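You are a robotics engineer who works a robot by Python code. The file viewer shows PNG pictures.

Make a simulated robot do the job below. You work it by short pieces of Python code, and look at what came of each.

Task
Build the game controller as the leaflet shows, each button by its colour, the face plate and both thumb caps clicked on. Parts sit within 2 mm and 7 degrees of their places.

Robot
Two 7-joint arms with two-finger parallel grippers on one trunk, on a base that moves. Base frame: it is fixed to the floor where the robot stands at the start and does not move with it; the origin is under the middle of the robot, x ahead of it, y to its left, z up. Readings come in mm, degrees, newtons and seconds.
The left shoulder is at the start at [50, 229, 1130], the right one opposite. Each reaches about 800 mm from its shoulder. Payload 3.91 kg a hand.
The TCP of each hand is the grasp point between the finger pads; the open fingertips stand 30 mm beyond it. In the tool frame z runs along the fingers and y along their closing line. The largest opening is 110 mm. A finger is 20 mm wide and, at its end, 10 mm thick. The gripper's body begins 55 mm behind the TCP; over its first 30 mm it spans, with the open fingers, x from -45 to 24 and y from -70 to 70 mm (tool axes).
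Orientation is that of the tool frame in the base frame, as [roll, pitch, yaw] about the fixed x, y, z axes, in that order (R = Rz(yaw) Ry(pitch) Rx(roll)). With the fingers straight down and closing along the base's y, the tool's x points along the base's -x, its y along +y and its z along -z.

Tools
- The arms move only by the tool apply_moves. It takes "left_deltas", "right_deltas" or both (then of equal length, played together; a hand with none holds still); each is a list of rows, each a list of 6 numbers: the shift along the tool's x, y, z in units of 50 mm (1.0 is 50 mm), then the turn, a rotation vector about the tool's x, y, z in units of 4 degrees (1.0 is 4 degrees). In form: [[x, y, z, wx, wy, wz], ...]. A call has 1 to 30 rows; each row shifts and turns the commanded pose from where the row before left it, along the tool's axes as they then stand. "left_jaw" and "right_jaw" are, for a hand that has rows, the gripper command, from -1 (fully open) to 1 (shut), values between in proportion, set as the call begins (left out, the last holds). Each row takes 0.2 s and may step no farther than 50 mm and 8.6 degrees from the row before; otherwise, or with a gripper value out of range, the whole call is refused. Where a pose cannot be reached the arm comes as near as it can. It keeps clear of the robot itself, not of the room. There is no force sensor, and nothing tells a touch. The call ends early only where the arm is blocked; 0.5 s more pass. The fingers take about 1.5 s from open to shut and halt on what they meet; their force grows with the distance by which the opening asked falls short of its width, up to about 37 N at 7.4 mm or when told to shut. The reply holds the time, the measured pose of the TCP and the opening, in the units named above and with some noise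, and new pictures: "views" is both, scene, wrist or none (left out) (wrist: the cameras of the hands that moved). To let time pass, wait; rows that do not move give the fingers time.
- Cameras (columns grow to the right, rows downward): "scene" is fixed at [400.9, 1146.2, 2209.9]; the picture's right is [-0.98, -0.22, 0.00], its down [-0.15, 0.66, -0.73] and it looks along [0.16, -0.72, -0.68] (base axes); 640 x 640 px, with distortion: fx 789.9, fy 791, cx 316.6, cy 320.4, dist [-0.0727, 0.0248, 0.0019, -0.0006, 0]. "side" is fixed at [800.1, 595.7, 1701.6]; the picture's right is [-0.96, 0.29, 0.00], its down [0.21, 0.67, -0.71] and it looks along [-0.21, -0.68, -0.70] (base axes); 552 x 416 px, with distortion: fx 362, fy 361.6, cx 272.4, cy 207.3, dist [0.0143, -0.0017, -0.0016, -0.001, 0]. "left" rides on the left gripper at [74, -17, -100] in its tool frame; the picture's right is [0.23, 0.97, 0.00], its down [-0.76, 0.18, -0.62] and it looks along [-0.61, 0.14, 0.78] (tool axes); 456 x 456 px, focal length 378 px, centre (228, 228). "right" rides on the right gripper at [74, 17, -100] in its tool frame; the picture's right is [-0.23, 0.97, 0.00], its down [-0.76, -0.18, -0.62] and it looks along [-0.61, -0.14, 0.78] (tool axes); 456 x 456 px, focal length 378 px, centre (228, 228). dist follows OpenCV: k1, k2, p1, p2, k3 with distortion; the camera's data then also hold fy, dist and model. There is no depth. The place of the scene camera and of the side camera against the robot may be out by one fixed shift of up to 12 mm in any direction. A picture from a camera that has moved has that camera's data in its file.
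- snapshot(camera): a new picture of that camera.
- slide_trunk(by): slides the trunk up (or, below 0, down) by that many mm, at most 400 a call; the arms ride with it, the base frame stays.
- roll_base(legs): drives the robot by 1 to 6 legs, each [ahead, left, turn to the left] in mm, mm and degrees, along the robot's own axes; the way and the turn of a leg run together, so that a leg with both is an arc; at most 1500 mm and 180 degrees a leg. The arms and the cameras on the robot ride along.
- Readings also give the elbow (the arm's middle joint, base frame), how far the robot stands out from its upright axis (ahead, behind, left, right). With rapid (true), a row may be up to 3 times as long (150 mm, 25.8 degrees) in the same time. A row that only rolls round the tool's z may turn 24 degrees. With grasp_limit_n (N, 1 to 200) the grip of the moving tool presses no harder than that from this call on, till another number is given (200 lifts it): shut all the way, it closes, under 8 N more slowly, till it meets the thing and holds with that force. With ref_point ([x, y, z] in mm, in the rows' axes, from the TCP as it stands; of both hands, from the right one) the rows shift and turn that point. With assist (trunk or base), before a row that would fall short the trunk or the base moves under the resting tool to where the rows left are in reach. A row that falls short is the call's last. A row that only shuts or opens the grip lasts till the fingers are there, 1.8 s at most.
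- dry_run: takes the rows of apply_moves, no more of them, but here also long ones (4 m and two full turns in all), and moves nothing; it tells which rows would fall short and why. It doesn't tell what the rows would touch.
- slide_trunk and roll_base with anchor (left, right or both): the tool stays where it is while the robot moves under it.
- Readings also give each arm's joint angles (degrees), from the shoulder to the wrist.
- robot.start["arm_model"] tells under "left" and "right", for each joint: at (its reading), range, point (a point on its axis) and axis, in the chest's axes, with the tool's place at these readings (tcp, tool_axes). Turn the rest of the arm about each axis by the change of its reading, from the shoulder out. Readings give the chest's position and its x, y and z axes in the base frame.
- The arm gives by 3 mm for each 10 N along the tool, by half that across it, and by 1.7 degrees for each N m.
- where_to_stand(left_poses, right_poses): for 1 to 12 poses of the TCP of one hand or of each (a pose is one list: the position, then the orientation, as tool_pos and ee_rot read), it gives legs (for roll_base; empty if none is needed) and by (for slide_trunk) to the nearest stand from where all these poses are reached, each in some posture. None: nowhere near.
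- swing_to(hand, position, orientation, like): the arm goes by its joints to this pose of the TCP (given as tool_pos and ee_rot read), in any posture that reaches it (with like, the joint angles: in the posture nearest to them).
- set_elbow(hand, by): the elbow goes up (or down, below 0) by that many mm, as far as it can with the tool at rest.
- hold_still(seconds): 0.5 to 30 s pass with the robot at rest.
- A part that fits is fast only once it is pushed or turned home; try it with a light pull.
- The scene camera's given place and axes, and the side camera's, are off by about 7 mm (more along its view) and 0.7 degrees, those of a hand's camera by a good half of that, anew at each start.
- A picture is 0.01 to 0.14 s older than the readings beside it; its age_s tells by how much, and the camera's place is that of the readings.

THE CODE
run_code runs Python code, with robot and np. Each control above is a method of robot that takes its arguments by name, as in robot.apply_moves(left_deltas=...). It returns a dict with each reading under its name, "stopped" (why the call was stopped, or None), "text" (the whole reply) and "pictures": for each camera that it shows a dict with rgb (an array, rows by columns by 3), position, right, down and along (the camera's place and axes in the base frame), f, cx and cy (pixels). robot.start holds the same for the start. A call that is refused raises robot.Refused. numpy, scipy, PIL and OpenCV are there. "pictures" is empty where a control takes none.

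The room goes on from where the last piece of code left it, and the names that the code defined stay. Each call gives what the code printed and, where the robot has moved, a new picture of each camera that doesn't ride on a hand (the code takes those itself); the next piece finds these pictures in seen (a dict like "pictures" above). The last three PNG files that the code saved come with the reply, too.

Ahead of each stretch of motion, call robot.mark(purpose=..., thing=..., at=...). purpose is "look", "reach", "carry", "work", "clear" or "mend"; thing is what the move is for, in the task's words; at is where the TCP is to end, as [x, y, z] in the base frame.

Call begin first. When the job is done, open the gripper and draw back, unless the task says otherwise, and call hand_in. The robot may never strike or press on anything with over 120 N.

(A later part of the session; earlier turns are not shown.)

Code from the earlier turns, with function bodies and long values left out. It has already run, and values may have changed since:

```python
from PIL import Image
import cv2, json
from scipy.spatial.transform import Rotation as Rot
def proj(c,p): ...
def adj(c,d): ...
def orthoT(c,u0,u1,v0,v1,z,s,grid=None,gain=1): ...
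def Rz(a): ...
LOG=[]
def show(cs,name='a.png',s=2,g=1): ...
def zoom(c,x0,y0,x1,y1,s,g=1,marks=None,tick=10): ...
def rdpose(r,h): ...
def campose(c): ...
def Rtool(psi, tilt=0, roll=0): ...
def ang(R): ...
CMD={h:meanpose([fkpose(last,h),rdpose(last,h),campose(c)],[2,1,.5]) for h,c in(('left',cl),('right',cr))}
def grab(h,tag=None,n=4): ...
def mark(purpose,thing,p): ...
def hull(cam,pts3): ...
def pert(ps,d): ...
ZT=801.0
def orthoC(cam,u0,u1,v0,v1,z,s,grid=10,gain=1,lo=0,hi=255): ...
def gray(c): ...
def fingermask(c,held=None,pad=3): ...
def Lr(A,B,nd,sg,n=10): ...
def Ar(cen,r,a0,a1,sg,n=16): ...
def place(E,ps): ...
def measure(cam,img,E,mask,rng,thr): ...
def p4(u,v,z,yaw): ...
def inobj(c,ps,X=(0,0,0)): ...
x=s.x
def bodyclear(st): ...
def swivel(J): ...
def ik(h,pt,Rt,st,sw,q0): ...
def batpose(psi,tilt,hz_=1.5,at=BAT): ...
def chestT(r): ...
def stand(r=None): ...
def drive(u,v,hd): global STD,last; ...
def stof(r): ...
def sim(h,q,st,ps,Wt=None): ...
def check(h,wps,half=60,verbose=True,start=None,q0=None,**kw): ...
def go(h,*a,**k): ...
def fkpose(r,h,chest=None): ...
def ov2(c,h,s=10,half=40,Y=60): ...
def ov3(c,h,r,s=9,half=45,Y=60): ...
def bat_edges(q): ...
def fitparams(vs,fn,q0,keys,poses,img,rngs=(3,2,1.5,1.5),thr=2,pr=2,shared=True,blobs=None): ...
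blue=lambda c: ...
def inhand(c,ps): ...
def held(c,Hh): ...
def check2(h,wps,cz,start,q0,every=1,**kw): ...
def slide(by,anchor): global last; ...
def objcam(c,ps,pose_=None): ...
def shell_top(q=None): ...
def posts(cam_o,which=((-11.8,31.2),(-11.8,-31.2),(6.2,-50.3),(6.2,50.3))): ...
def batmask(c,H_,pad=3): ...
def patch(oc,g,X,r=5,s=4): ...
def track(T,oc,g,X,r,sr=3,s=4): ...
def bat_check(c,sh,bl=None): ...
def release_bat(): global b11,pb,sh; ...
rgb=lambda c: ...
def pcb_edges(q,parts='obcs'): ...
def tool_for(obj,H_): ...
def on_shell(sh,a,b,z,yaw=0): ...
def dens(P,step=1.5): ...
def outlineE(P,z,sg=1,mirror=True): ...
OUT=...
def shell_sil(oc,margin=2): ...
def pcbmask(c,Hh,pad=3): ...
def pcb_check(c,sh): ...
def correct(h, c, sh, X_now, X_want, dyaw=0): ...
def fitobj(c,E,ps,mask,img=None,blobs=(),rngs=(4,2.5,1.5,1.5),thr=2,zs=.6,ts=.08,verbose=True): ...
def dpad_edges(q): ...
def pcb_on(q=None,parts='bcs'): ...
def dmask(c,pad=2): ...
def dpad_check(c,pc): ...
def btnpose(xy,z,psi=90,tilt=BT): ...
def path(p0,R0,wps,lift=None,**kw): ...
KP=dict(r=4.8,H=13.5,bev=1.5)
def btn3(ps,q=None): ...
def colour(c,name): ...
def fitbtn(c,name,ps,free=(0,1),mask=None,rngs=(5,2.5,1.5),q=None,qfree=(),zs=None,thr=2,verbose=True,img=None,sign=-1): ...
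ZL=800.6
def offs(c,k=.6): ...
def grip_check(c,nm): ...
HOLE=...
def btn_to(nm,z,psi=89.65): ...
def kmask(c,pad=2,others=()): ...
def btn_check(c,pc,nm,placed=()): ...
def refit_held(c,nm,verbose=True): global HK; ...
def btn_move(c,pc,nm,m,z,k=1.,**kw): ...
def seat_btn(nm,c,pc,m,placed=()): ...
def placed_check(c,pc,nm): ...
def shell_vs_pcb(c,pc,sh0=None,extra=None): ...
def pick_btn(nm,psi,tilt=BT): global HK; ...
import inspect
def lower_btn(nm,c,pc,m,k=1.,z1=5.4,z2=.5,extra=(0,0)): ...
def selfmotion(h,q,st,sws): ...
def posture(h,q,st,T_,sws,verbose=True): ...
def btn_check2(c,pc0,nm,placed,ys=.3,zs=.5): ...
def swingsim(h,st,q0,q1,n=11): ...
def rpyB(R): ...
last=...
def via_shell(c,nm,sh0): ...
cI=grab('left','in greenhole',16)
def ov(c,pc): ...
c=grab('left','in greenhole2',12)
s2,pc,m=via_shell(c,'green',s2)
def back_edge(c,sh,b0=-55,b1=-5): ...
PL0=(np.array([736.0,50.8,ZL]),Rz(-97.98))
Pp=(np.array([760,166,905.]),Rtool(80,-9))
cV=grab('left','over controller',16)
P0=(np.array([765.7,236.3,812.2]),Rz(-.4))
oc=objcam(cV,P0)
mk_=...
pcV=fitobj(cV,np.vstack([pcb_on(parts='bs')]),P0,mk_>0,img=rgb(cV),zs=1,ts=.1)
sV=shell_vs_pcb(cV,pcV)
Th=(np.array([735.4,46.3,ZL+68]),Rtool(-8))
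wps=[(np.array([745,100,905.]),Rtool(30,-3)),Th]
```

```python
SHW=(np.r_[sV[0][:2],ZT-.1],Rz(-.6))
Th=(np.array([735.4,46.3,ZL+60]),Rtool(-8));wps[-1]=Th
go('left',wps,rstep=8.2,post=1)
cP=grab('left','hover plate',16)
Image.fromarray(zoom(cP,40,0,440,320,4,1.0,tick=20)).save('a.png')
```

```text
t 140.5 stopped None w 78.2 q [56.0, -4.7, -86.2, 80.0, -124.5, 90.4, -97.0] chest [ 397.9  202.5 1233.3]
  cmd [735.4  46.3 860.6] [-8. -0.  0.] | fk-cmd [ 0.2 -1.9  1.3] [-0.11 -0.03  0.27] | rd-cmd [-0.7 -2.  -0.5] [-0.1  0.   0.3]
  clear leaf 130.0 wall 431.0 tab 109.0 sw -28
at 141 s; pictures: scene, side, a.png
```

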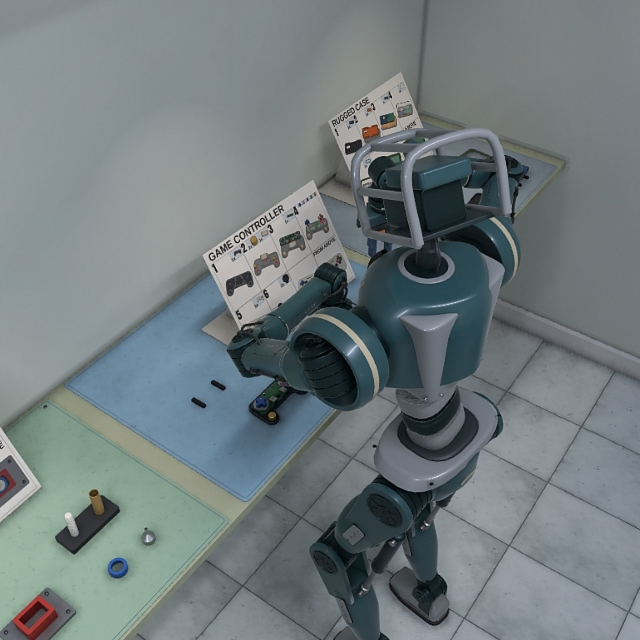

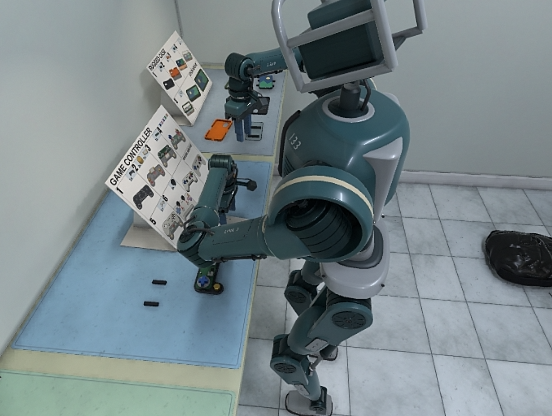

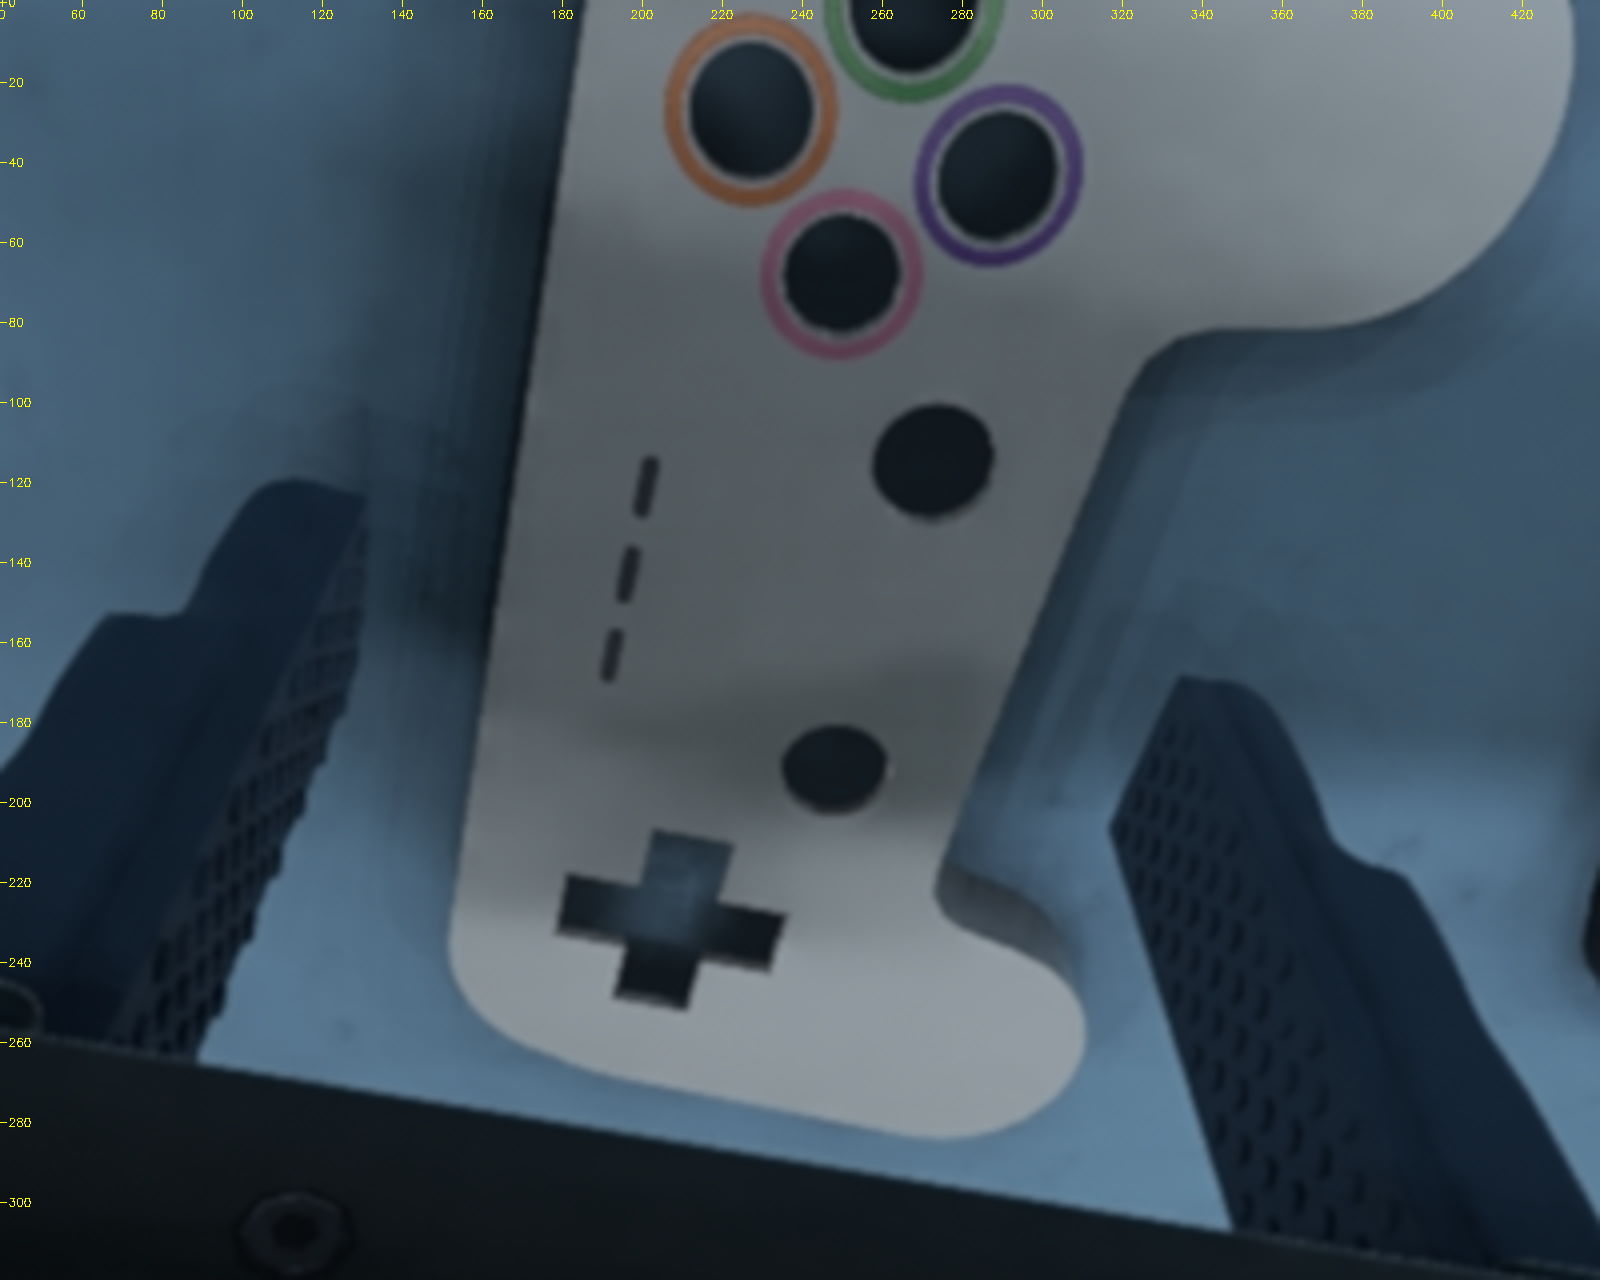

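```python
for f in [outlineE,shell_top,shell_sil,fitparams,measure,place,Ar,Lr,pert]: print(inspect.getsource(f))
print(type(OUT),np.shape(OUT))
```

```text
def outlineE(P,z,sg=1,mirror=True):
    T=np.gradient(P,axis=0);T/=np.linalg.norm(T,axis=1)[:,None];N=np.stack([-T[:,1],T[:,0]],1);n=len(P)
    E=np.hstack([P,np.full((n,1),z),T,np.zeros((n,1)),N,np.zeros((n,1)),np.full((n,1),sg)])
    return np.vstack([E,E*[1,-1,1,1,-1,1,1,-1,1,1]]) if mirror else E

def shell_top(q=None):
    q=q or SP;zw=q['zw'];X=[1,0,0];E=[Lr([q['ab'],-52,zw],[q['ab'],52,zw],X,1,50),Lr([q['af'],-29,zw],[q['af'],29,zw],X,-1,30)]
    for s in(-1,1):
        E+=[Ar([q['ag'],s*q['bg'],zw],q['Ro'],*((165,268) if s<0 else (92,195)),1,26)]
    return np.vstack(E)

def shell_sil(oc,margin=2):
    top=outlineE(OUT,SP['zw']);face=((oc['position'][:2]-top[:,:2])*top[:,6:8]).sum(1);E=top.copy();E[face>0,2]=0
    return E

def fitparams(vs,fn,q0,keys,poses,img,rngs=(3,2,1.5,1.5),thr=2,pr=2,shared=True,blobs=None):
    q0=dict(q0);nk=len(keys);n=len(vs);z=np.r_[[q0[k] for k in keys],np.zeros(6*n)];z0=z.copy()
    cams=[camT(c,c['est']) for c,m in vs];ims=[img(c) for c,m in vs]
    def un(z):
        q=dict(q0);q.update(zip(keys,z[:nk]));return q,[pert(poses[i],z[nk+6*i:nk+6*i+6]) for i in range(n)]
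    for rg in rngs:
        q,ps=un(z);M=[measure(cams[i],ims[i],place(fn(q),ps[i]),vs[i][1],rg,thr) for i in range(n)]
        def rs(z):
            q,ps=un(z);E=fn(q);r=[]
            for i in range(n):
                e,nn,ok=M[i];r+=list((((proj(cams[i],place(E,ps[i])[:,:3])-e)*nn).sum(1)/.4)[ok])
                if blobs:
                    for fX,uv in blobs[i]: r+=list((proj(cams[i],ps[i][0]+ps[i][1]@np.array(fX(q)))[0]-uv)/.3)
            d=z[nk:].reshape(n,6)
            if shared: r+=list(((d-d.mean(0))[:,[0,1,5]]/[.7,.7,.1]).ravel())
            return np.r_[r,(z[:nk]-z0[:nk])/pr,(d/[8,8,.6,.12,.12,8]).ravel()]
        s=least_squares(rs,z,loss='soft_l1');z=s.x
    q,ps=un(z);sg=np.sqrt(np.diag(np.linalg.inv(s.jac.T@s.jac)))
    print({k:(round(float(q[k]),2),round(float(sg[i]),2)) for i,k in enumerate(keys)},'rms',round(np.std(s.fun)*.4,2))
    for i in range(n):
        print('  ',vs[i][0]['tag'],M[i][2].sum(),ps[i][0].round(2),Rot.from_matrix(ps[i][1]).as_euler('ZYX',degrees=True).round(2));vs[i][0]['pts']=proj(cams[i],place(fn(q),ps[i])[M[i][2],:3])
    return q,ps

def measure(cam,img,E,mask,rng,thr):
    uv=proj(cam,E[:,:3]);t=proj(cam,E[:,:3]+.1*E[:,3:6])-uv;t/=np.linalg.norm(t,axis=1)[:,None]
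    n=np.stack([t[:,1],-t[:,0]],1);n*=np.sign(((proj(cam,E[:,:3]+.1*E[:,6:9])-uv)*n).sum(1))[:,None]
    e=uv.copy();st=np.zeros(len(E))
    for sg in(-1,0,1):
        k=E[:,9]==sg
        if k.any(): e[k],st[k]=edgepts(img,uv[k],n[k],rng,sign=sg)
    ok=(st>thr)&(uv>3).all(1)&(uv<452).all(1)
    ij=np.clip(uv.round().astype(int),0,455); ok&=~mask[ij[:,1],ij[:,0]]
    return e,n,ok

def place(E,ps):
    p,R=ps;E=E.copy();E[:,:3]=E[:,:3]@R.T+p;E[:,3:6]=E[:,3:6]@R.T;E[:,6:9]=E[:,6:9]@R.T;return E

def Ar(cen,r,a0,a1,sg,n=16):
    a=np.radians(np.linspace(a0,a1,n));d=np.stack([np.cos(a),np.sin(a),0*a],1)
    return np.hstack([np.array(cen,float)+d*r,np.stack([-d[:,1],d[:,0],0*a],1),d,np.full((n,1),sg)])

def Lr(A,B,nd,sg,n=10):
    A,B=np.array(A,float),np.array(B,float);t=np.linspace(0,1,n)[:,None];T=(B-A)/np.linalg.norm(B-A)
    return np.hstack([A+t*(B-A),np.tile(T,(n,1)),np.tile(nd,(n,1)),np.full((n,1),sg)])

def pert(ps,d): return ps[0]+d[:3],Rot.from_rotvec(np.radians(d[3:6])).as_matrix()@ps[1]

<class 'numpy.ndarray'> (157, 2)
at 141 s; pictures: none, as the robot has not moved
```

```python
FP={'h':13.5,'ag':6.3,'bg':46.3,'d':11.54,'rb':5.4,'as_':-7.9,'bs':19.15,'rs':5.6,'ac':6.3,'bc':46.3,'lc':13.8,'wc':4.9,'off':0.}
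def plate_edges(q,parts='obsc'):
    X=np.array([1,0,0]);Y=np.array([0,1,0]);h=q['h'];E=[]
    if 'o' in parts:
        O=outlineE(OUT[::2],h,-1);O[:,:2]+=O[:,6:8]*q['off'];O=O[~((O[:,1]>28)&(O[:,1]<58)&(O[:,0]<-24.5)&(O[:,7]<0))];E+=[O]
    if 'b' in parts:
        for da,db in((1,0),(-1,0),(0,1),(0,-1)): E+=[Ar([q['ag']+da*q['d'],-q['bg']+db*q['d'],h],q['rb'],*((160,380) if db>=0 else (0,345)),1,14)]
    if 's' in parts:
        for s in(-1,1): E+=[Ar([q['as_'],s*q['bs'],h],q['rs'],170,370,1,14)]
    if 'c' in parts:
        C=np.array([q['ac'],q['bc'],h]);l,w=q['lc'],q['wc']
        for s in(-1,1):
            E+=[Lr(C+s*l*X-2.8*Y,C+s*l*X+1*Y,s*X,1,4),Lr(C+s*6.8*X-w*Y,C+s*12*X-w*Y,-Y,1,5),Lr(C-6.8*Y+s*w*X,C-12*Y+s*w*X,s*X,1,4)]
        E+=[Lr(C-l*Y-3*X,C-l*Y+3*X,-Y,1,5)]
    return np.vstack(E)
mP=fingermask(cP,None,2)
PLw=fitobj(cP,plate_edges(FP,'o'),PL0,mP,rngs=(8,5,3,1.5),zs=1.5,ts=.1,thr=1.5)
FP,ps=fitparams([(cP,mP)],plate_edges,FP,['ag','bg','d','rb','as_','bs','rs','ac','bc','lc','wc'],[PLw],gray,thr=1.5)
PLw=ps[0];Image.fromarray(zoom(cP,130,0,440,300,5,1.0,cP['pts'],tick=20)).save('a.png')
Image.fromarray(np.hstack([orthoC(objcam(cP,PLw),-60,40,-70,85,FP['h'],8,grid=10,gain=1.2)])).save('b.png')
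```

```text
fit n 89 mad 0.14 out 1 pose [736.45  49.48 802.05] [-98.18   0.04  -0.1 ] sig [0.08 0.03 0.11 0.09 0.07 0.05]
{'ag': (6.04, 0.05), 'bg': (46.26, 0.09), 'd': (11.46, 0.03), 'rb': (5.38, 0.03), 'as_': (-7.89, 0.07), 'bs': (19.07, 0.07), 'rs': (6.23, 0.06), 'ac': (6.05, 0.07), 'bc': (46.05, 0.12), 'lc': (13.95, 0.07), 'wc': (4.99, 0.07)} rms 0.25
   hover plate 197 [736.27  49.52 802.01] [-98.21   0.14  -0.1 ]
at 141 s; pictures: a.png, b.png
```

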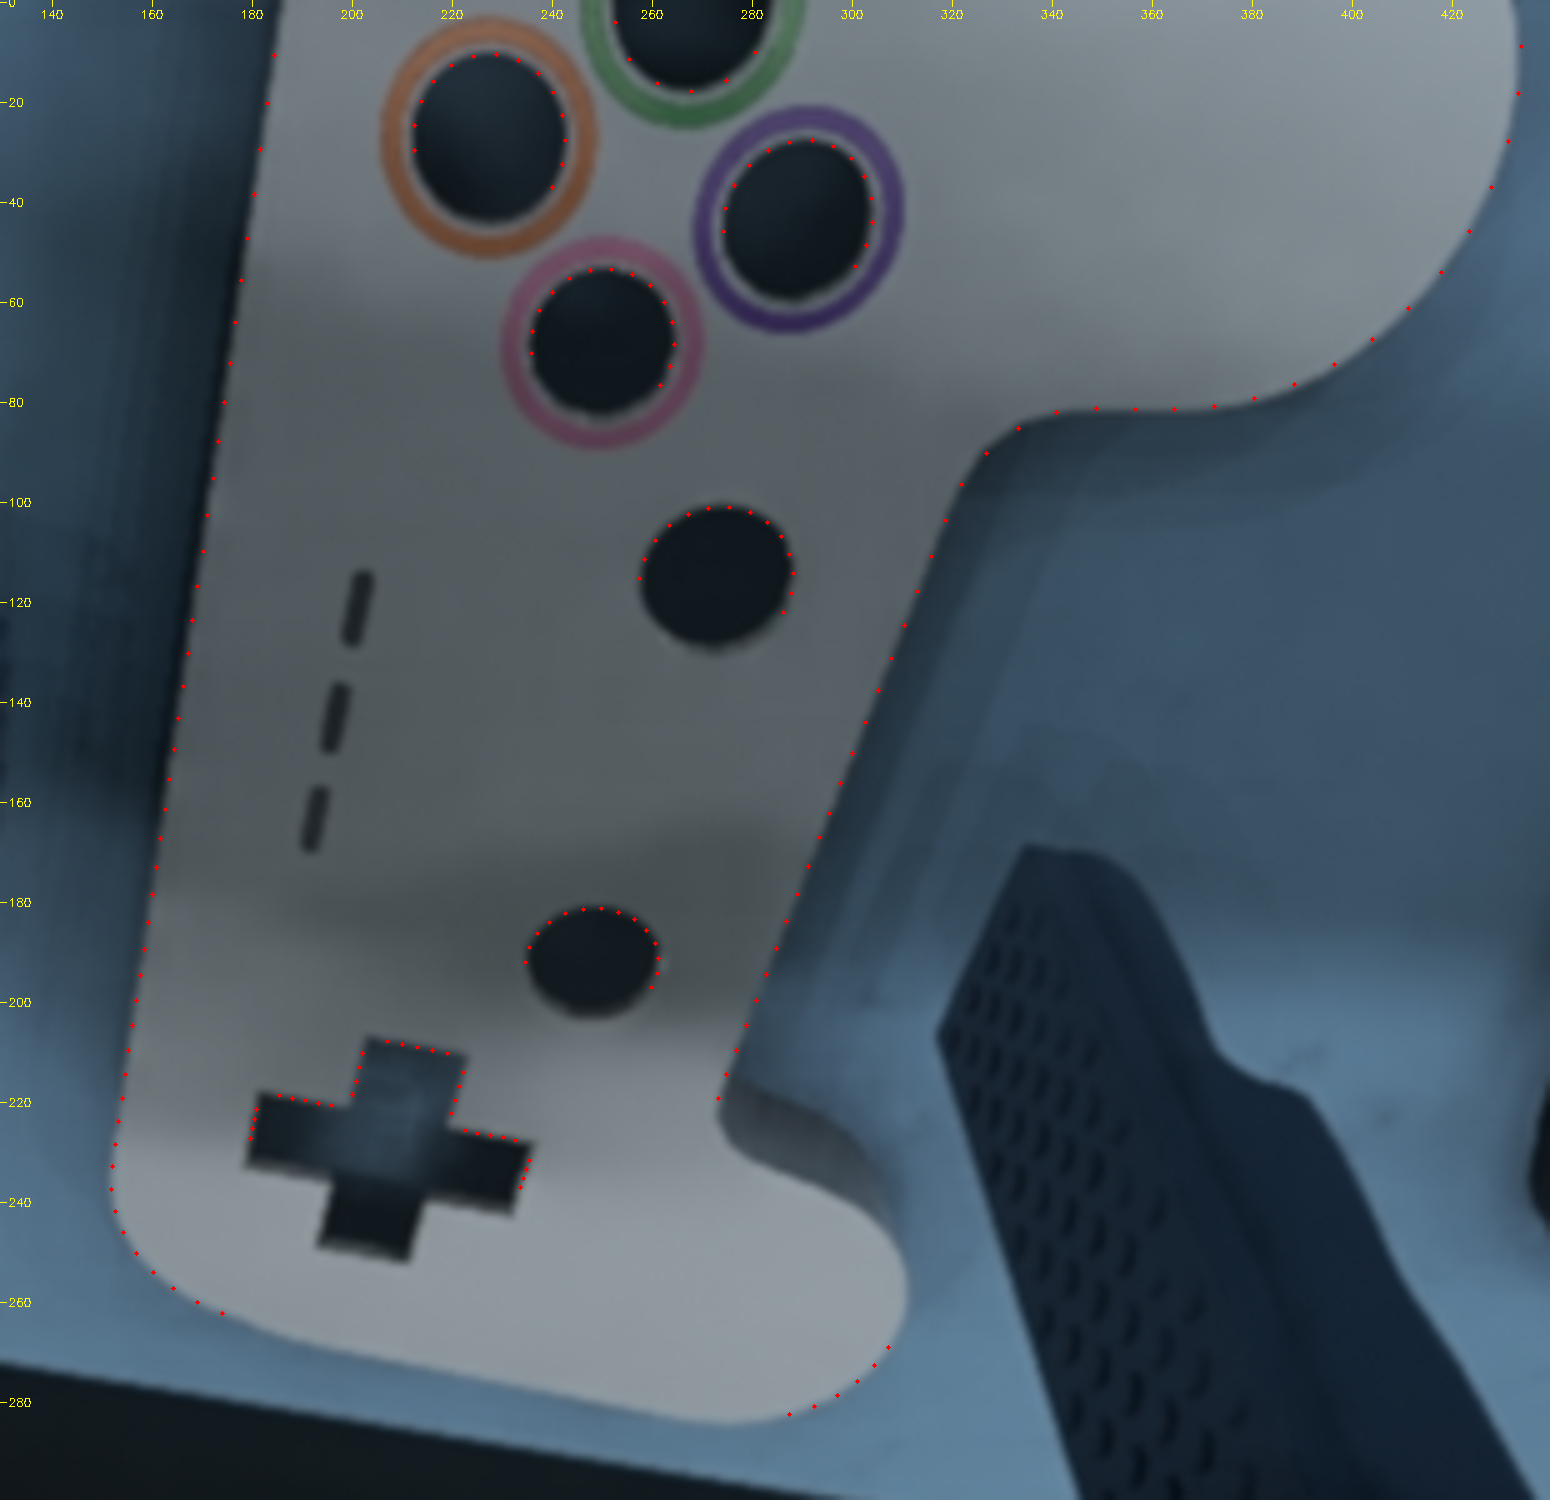

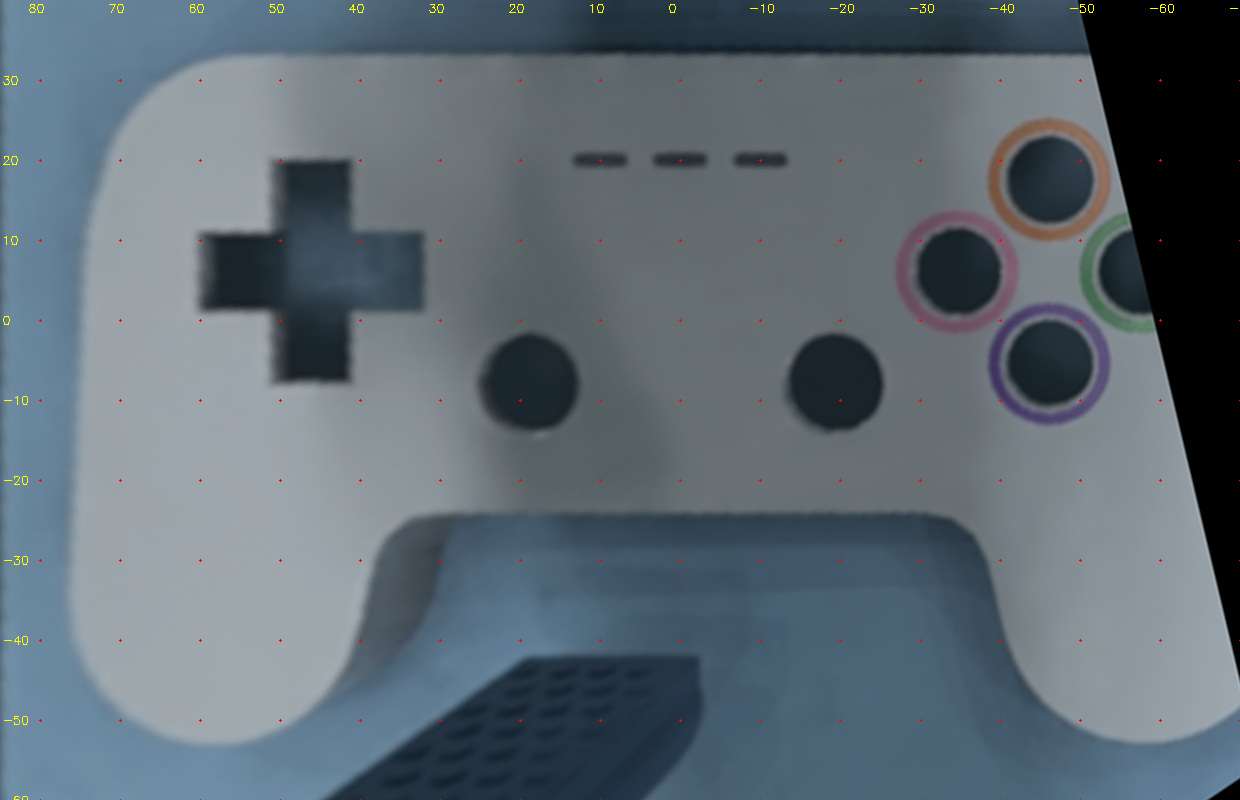

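```python
oc=objcam(cP,PLw);O=outlineE(OUT,0,1);k=(O[:,1]>33)&(O[:,1]<44)&(O[:,0]<-25)&(O[:,7]<0);Ow=O[k]
mk=np.vstack([proj(oc,np.c_[Ow[:,:2],np.full(len(Ow),FP['h']-d)]) for d in(0,12,15)])
# unrolled wall
zs=FP['h']+2-np.arange(0,22,.05);Pn=dens(Ow[:,:2],.05) if False else np.array([np.interp(np.linspace(0,len(Ow)-1,400),np.arange(len(Ow)),Ow[:,i]) for i in(0,1)]).T
uv=proj(oc,np.array([[p[0],p[1],z] for z in zs for p in Pn])).reshape(len(zs),len(Pn),2).astype(np.float32)
un=cv2.remap(cP['rgb'],uv[...,0],uv[...,1],cv2.INTER_CUBIC);un=np.ascontiguousarray(np.clip(un*1.8,0,255).astype(np.uint8))
for d in range(0,20,2): cv2.putText(un,str(d),(2,int((d+2)/.05)+4),0,.45,(255,255,0),1);cv2.line(un,(20,int((d+2)/.05)),(28,int((d+2)/.05)),(255,0,0),1)
z1=zoom(cP,262,205,317,260,8,1.5,mk)
Image.fromarray(np.hstack([z1,zoom(cP,262,205,317,260,8,1.5),un])).save('a.png')
for i in(4,16,21):
    pass
Image.fromarray(np.hstack([zoom(LOG[21],250,0,456,160,5,1.2),])).save('b.png')
```

```text
at 141 s; pictures: a.png, b.png
```

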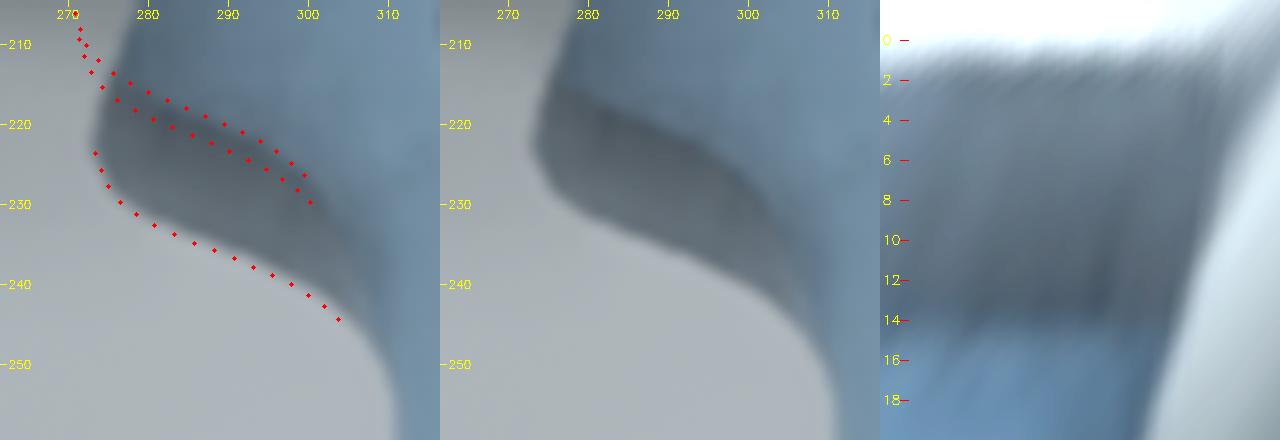

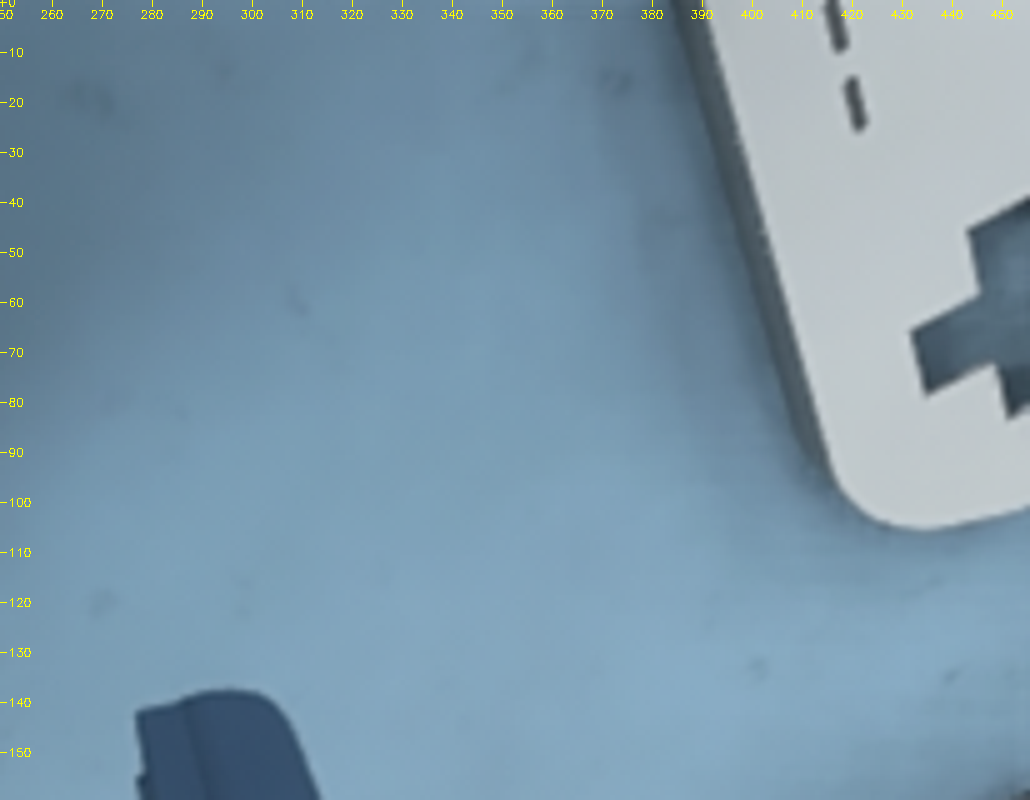

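```python
yawP=Rot.from_matrix(PLw[1]).as_euler('ZYX',degrees=True)[0]
Tg=(np.r_[(PLw[0]+PLw[1]@[4.57,0,0])[:2],834.2],Rtool(yawP+90-.15))
go('left',[(Tg[0]+offs(cP,.4),Tg[1])],w=68,step=11,post=1)
cP2=grab('left','at plate',16);mP2=fingermask(cP2,None,2)
P0=(np.r_[PLw[0][:2],801.],Rz(yawP));FP['h']=13.6
FP,ps=fitparams([(cP,mP),(cP2,mP2)],plate_edges,FP,['off','ag','bg','d','rb','as_','bs','rs','ac','bc','lc','wc'],[P0,P0],gray,thr=1.5)
PL2=ps[1];print('TCP in plate',inobj(cP2,PL2).round(2),'yaw',(ang(cP2['est'][1])[0]-90-Rot.from_matrix(PL2[1]).as_euler('ZYX',degrees=True)[0]).round(2))
Image.fromarray(zoom(cP2,80,0,456,320,4,1.0,cP2['pts'],tick=20)).save('a.png')
```

```text
t 142.2 stopped None w 68.9 q [54.2, -4.6, -88.3, 77.3, -126.2, 86.5, -98.2] chest [ 397.9  202.6 1233.3]
  cmd [735.7  45.7 833.9] [-8.36 -0.    0.  ] | fk-cmd [0.6 0.1 0.6] [ 0.08  0.38 -0.06] | rd-cmd [-0.5  0.2  0.3] [ 0.06  0.2  -0.1 ]
  clear leaf 117.0 wall 430.0 tab 82.0 sw -27
Traceback (most recent call last):
  File "code133", line 6, in <module>
    FP,ps=fitparams([(cP,mP),(cP2,mP2)],plate_edges,FP,['off','ag','bg','d','rb','as_','bs','rs','ac','bc','lc','wc'],[P0,P0],gray,thr=1.5)
          ~~~~~~~~~^^^^^^^^^^^^^^^^^^^^^^^^^^^^^^^^^^^^^^^^^^^^^^^^^^^^^^^^^^^^^^^^^^^^^^^^^^^^^^^^^^^^^^^^^^^^^^^^^^^^^^^^^^^^^^^^^^^^^^^^
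  File "code46", line 24, in fitparams
    s=least_squares(rs,z,loss='soft_l1');z=s.x
  File "code46", line 18, in rs
    e,nn,ok=M[i];r+=list((((proj(cams[i],place(E,ps[i])[:,:3])-e)*nn).sum(1)/.4)[ok])
                            ~~~~~~~~~~~~~~~~~~~~~~~~~~~~~~~~~~^~
ValueError: operands could not be broadcast together with shapes (257,2) (259,2)
at 142 s; pictures: scene, side
```

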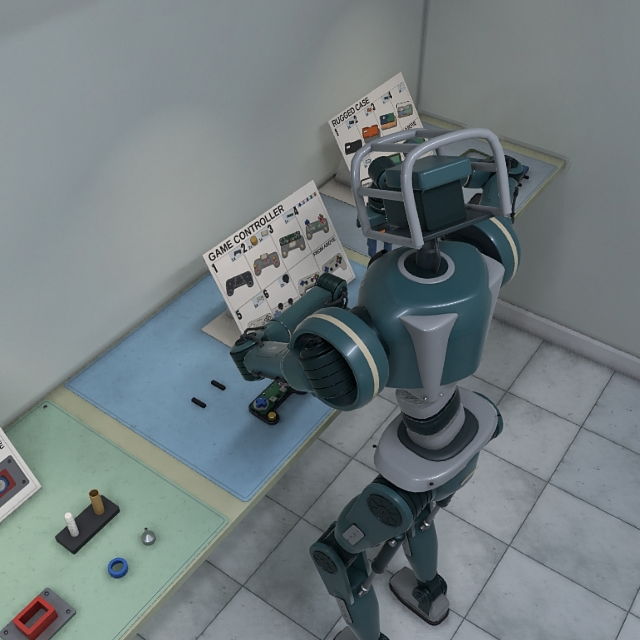

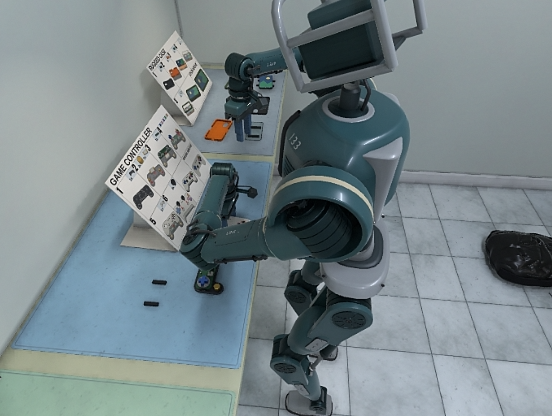

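```python
_O=outlineE(OUT[::2],0,-1);_O=_O[~((_O[:,1]>28)&(_O[:,1]<58)&(_O[:,0]<-24.5)&(_O[:,7]<0))]
_pe=plate_edges
def plate_edges(q,parts='obsc'):
    E=[]
    if 'o' in parts:
        O=_O.copy();O[:,2]=q['h'];O[:,:2]+=O[:,6:8]*q['off'];E+=[O]
    if parts.replace('o',''): E+=[_pe(q,parts.replace('o',''))]
    return np.vstack(E)
FP,ps=fitparams([(cP,mP),(cP2,mP2)],plate_edges,FP,['off','ag','bg','d','rb','as_','bs','rs','ac','bc','lc','wc'],[P0,P0],gray,thr=1.5)
PL2=ps[1];print('TCP in plate',inobj(cP2,PL2).round(2),'yaw',(ang(cP2['est'][1])[0]-90-Rot.from_matrix(PL2[1]).as_euler('ZYX',degrees=True)[0]).round(2))
Image.fromarray(zoom(cP2,80,0,456,320,4,1.0,cP2['pts'],tick=20)).save('a.png')
```

```text
{'off': (0.24, 0.05), 'ag': (6.06, 0.05), 'bg': (46.29, 0.07), 'd': (11.54, 0.03), 'rb': (5.43, 0.03), 'as_': (-7.9, 0.06), 'bs': (19.13, 0.06), 'rs': (6.15, 0.05), 'ac': (6.07, 0.07), 'bc': (46.43, 0.14), 'lc': (14.02, 0.08), 'wc': (5.05, 0.07)} rms 0.29
   hover plate 197 [736.56  49.63 801.07] [-98.22   0.15   0.09]
   at plate 34 [735.31  49.32 802.68] [-98.14  -0.03   0.02]
TCP in plate [ 3.35  0.92 31.79] yaw -0.15
at 142 s; pictures: a.png
```

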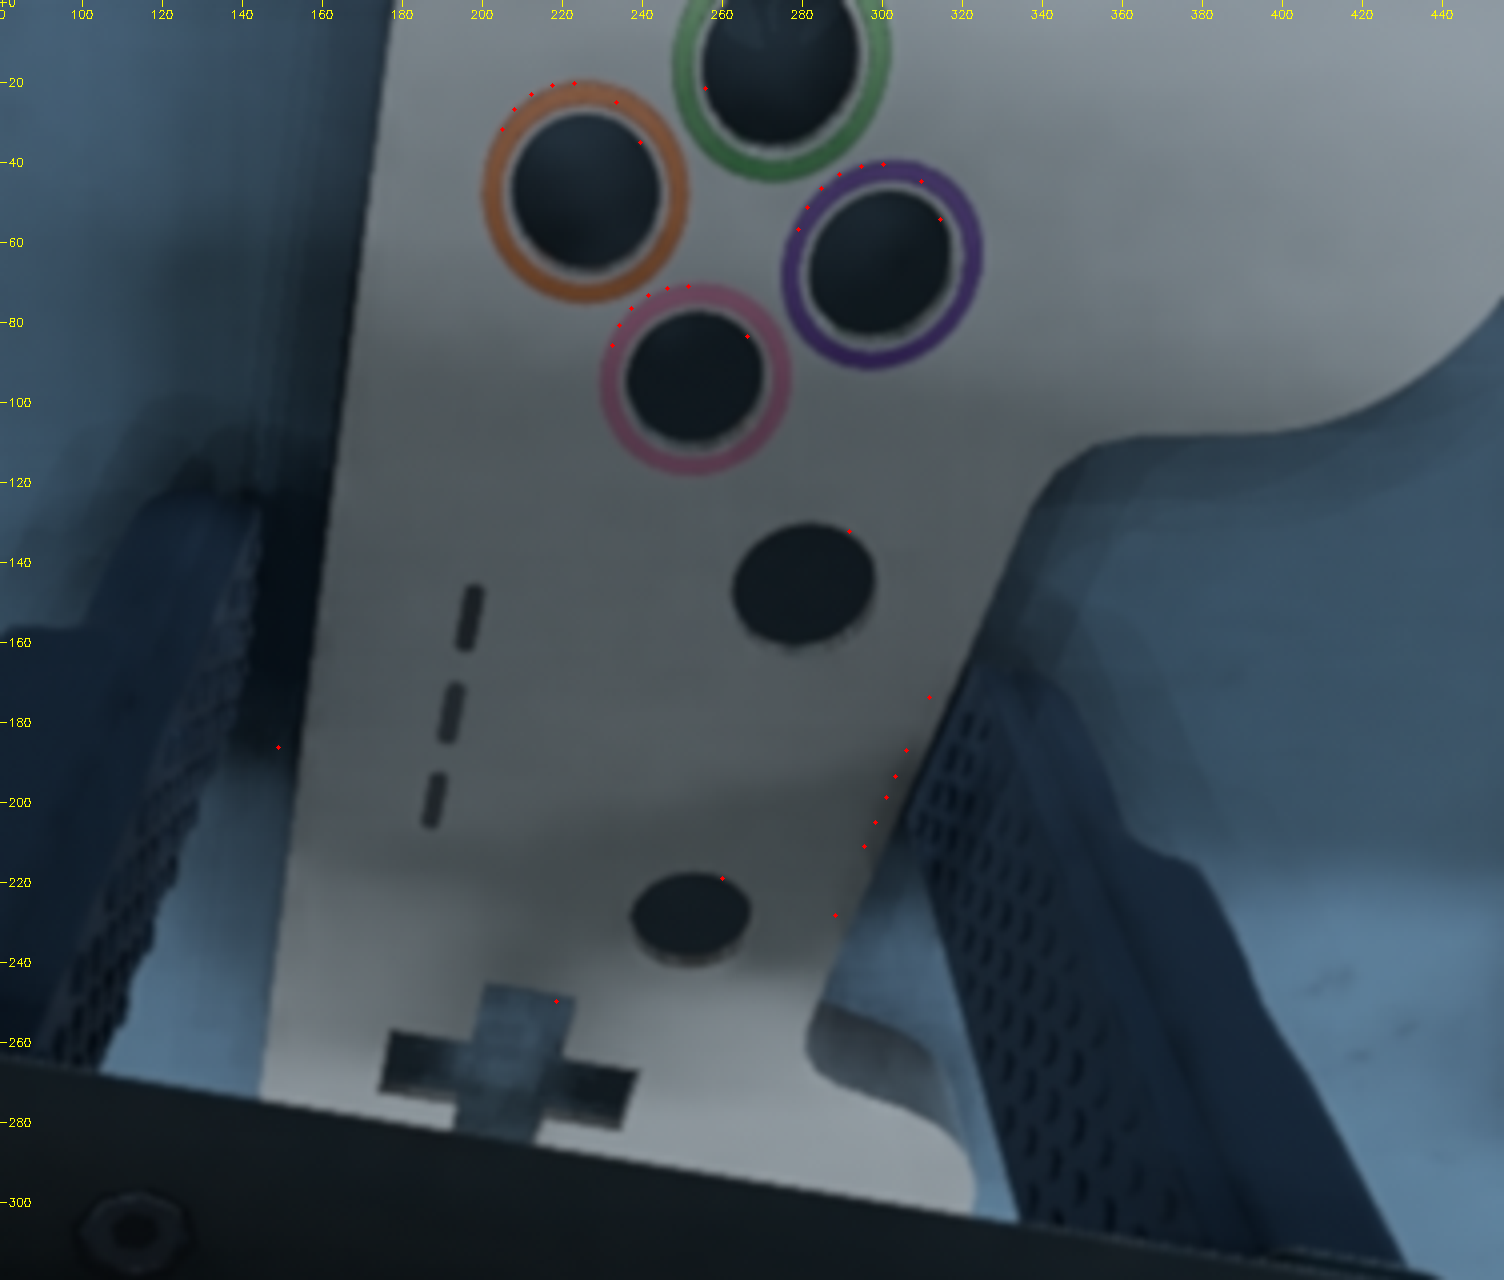

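```python
pa=fitobj(cP2,plate_edges(FP,'os'),P0,mP2,rngs=(9,5,3,1.5),zs=1.,ts=.2,thr=1.5)
pb=fitobj(cP2,plate_edges(FP),pa,mP2,rngs=(2,1.5),zs=1.,ts=.3,thr=1.5)
print(cP2['est'][0],ang(cP2['est'][1]),fkpose(last,'left')[0],ang(fkpose(last,'left')[1]),rdpose(last,'left')[0],ang(rdpose(last,'left')[1]),campose(cP2)[0],ang(campose(cP2)[1]))
print(cP['est'][0],ang(cP['est'][1]),campose(cP)[0],ang(campose(cP)[1]))
print('TCP in plate',inobj(cP2,pb).round(2))
Image.fromarray(zoom(cP2,80,0,456,320,4,1.0,cP2['pts'],tick=20)).save('a.png')
```

```text
fit n 90 mad 0.19 out 1 pose [737.19  51.2  802.07] [-97.66   0.07  -0.05] sig [0.09 0.04 0.11 0.16 0.14 0.05]
  fit n 169 mad 0.13 out 4 pose [737.28  51.19 802.12] [-97.63   0.15   0.13] sig [0.06 0.04 0.08 0.14 0.1  0.03]
[735.73367068  45.88155076 834.47470047] [-8.29105747  0.31564603 -0.07306555] [736.27913421  45.92829683 834.54317087] [-8.28067088  0.37957255 -0.05568673] [735.2172109  45.9641468 834.2      ] [-8.3  0.2 -0.1] [734.58473609  45.52937438 834.75021982] [-8.31481498  0.29124568 -0.0887577 ]
[735.18311765  44.43060815 861.31894398] [-8.1125326  -0.02387926  0.28601538] [734.50685173  44.88178135 861.51441587] [-8.14250329 -0.0610047   0.30833372]
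TCP in plate [ 5.38 -0.75 32.37]
at 142 s; pictures: a.png
```

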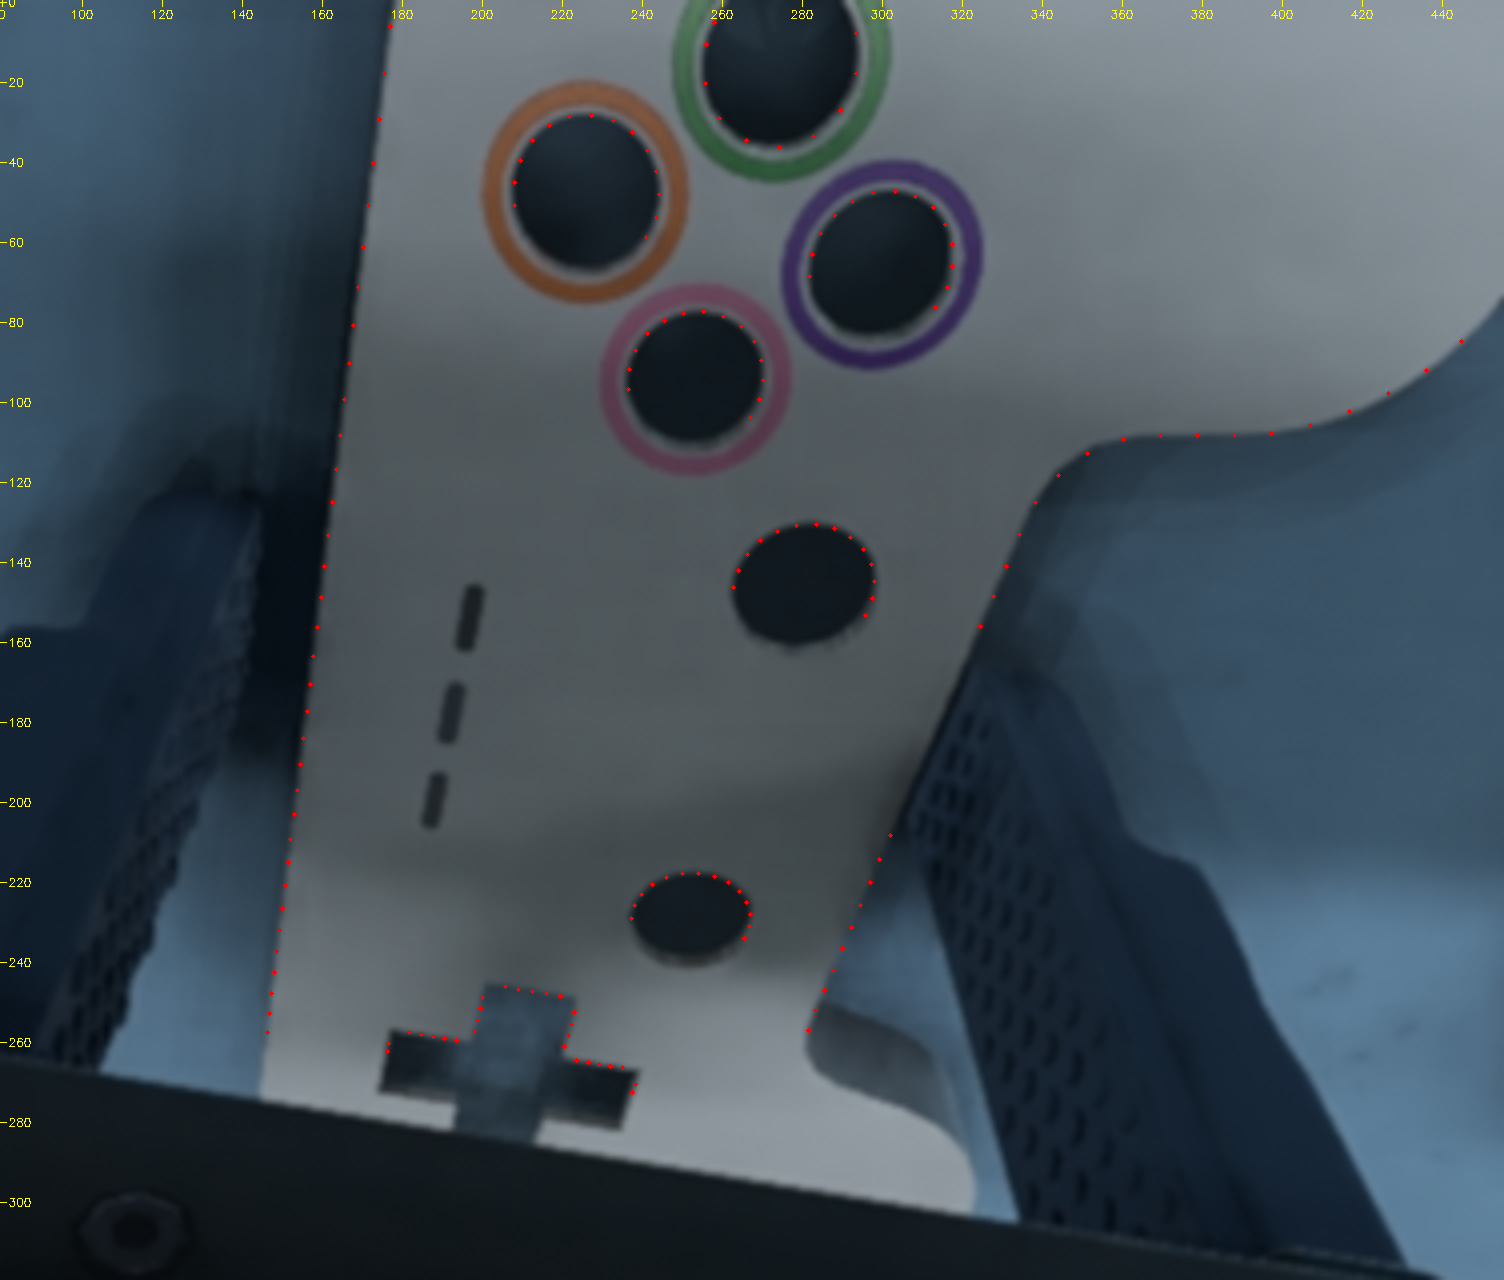

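```python
go('left',[],w=0,lim=32,post=1)
cP3=grab('left','hold plate',16);mP3=fingermask(cP3,None,2)
p_,R_=cP3['est'];pg=(p_+R_@np.array([.75,-4.45,32.4]),Rz(ang(R_)[0]-90))
pa=fitobj(cP3,plate_edges(FP,'os'),pg,mP3,rngs=(5,3,1.5),zs=1.,ts=.3,thr=1.5)
pb=fitobj(cP3,plate_edges(FP),pa,mP3,rngs=(2,1.5),zs=1.,ts=.5,thr=1.5)
HP=inhand(cP3,pb);print('HP',HP[0].round(2),Rot.from_matrix(Rtool(90)@HP[1]).as_euler('ZYX',degrees=True).round(2))
Image.fromarray(zoom(cP3,80,0,456,320,4,1.0,cP3['pts'],tick=20)).save('a.png')
```

```text
t 143.2 stopped None w 55.9 q [53.6, -4.9, -87.4, 77.0, -126.7, 87.5, -98.8] chest [ 397.9  202.6 1232.8]
  cmd [735.7  45.7 833.9] [-8.36 -0.    0.  ] | fk-cmd [-0.1 -0.   1. ] [-0.02  0.05  0.28] | rd-cmd [-0.5  0.5  0.2] [0.06 0.   0.3 ]
  clear leaf 118.0 wall 431.0 tab 82.0 sw -28
  fit n 8 mad 0.09 out 1 pose [734.76  43.15 801.56] [-99.83  -0.01  -0.05] sig [0.5  0.24 0.89 0.3  0.3  0.32]
  fit n 22 mad 0.6 out 6 pose [734.66  42.94 802.45] [-100.13   -0.35    0.68] sig [0.29 0.14 0.46 0.44 0.39 0.2 ]
HP [ 0.45 -3.23 32.02] [-1.77 -0.64  0.67]
at 143 s; pictures: scene, side, a.png
```

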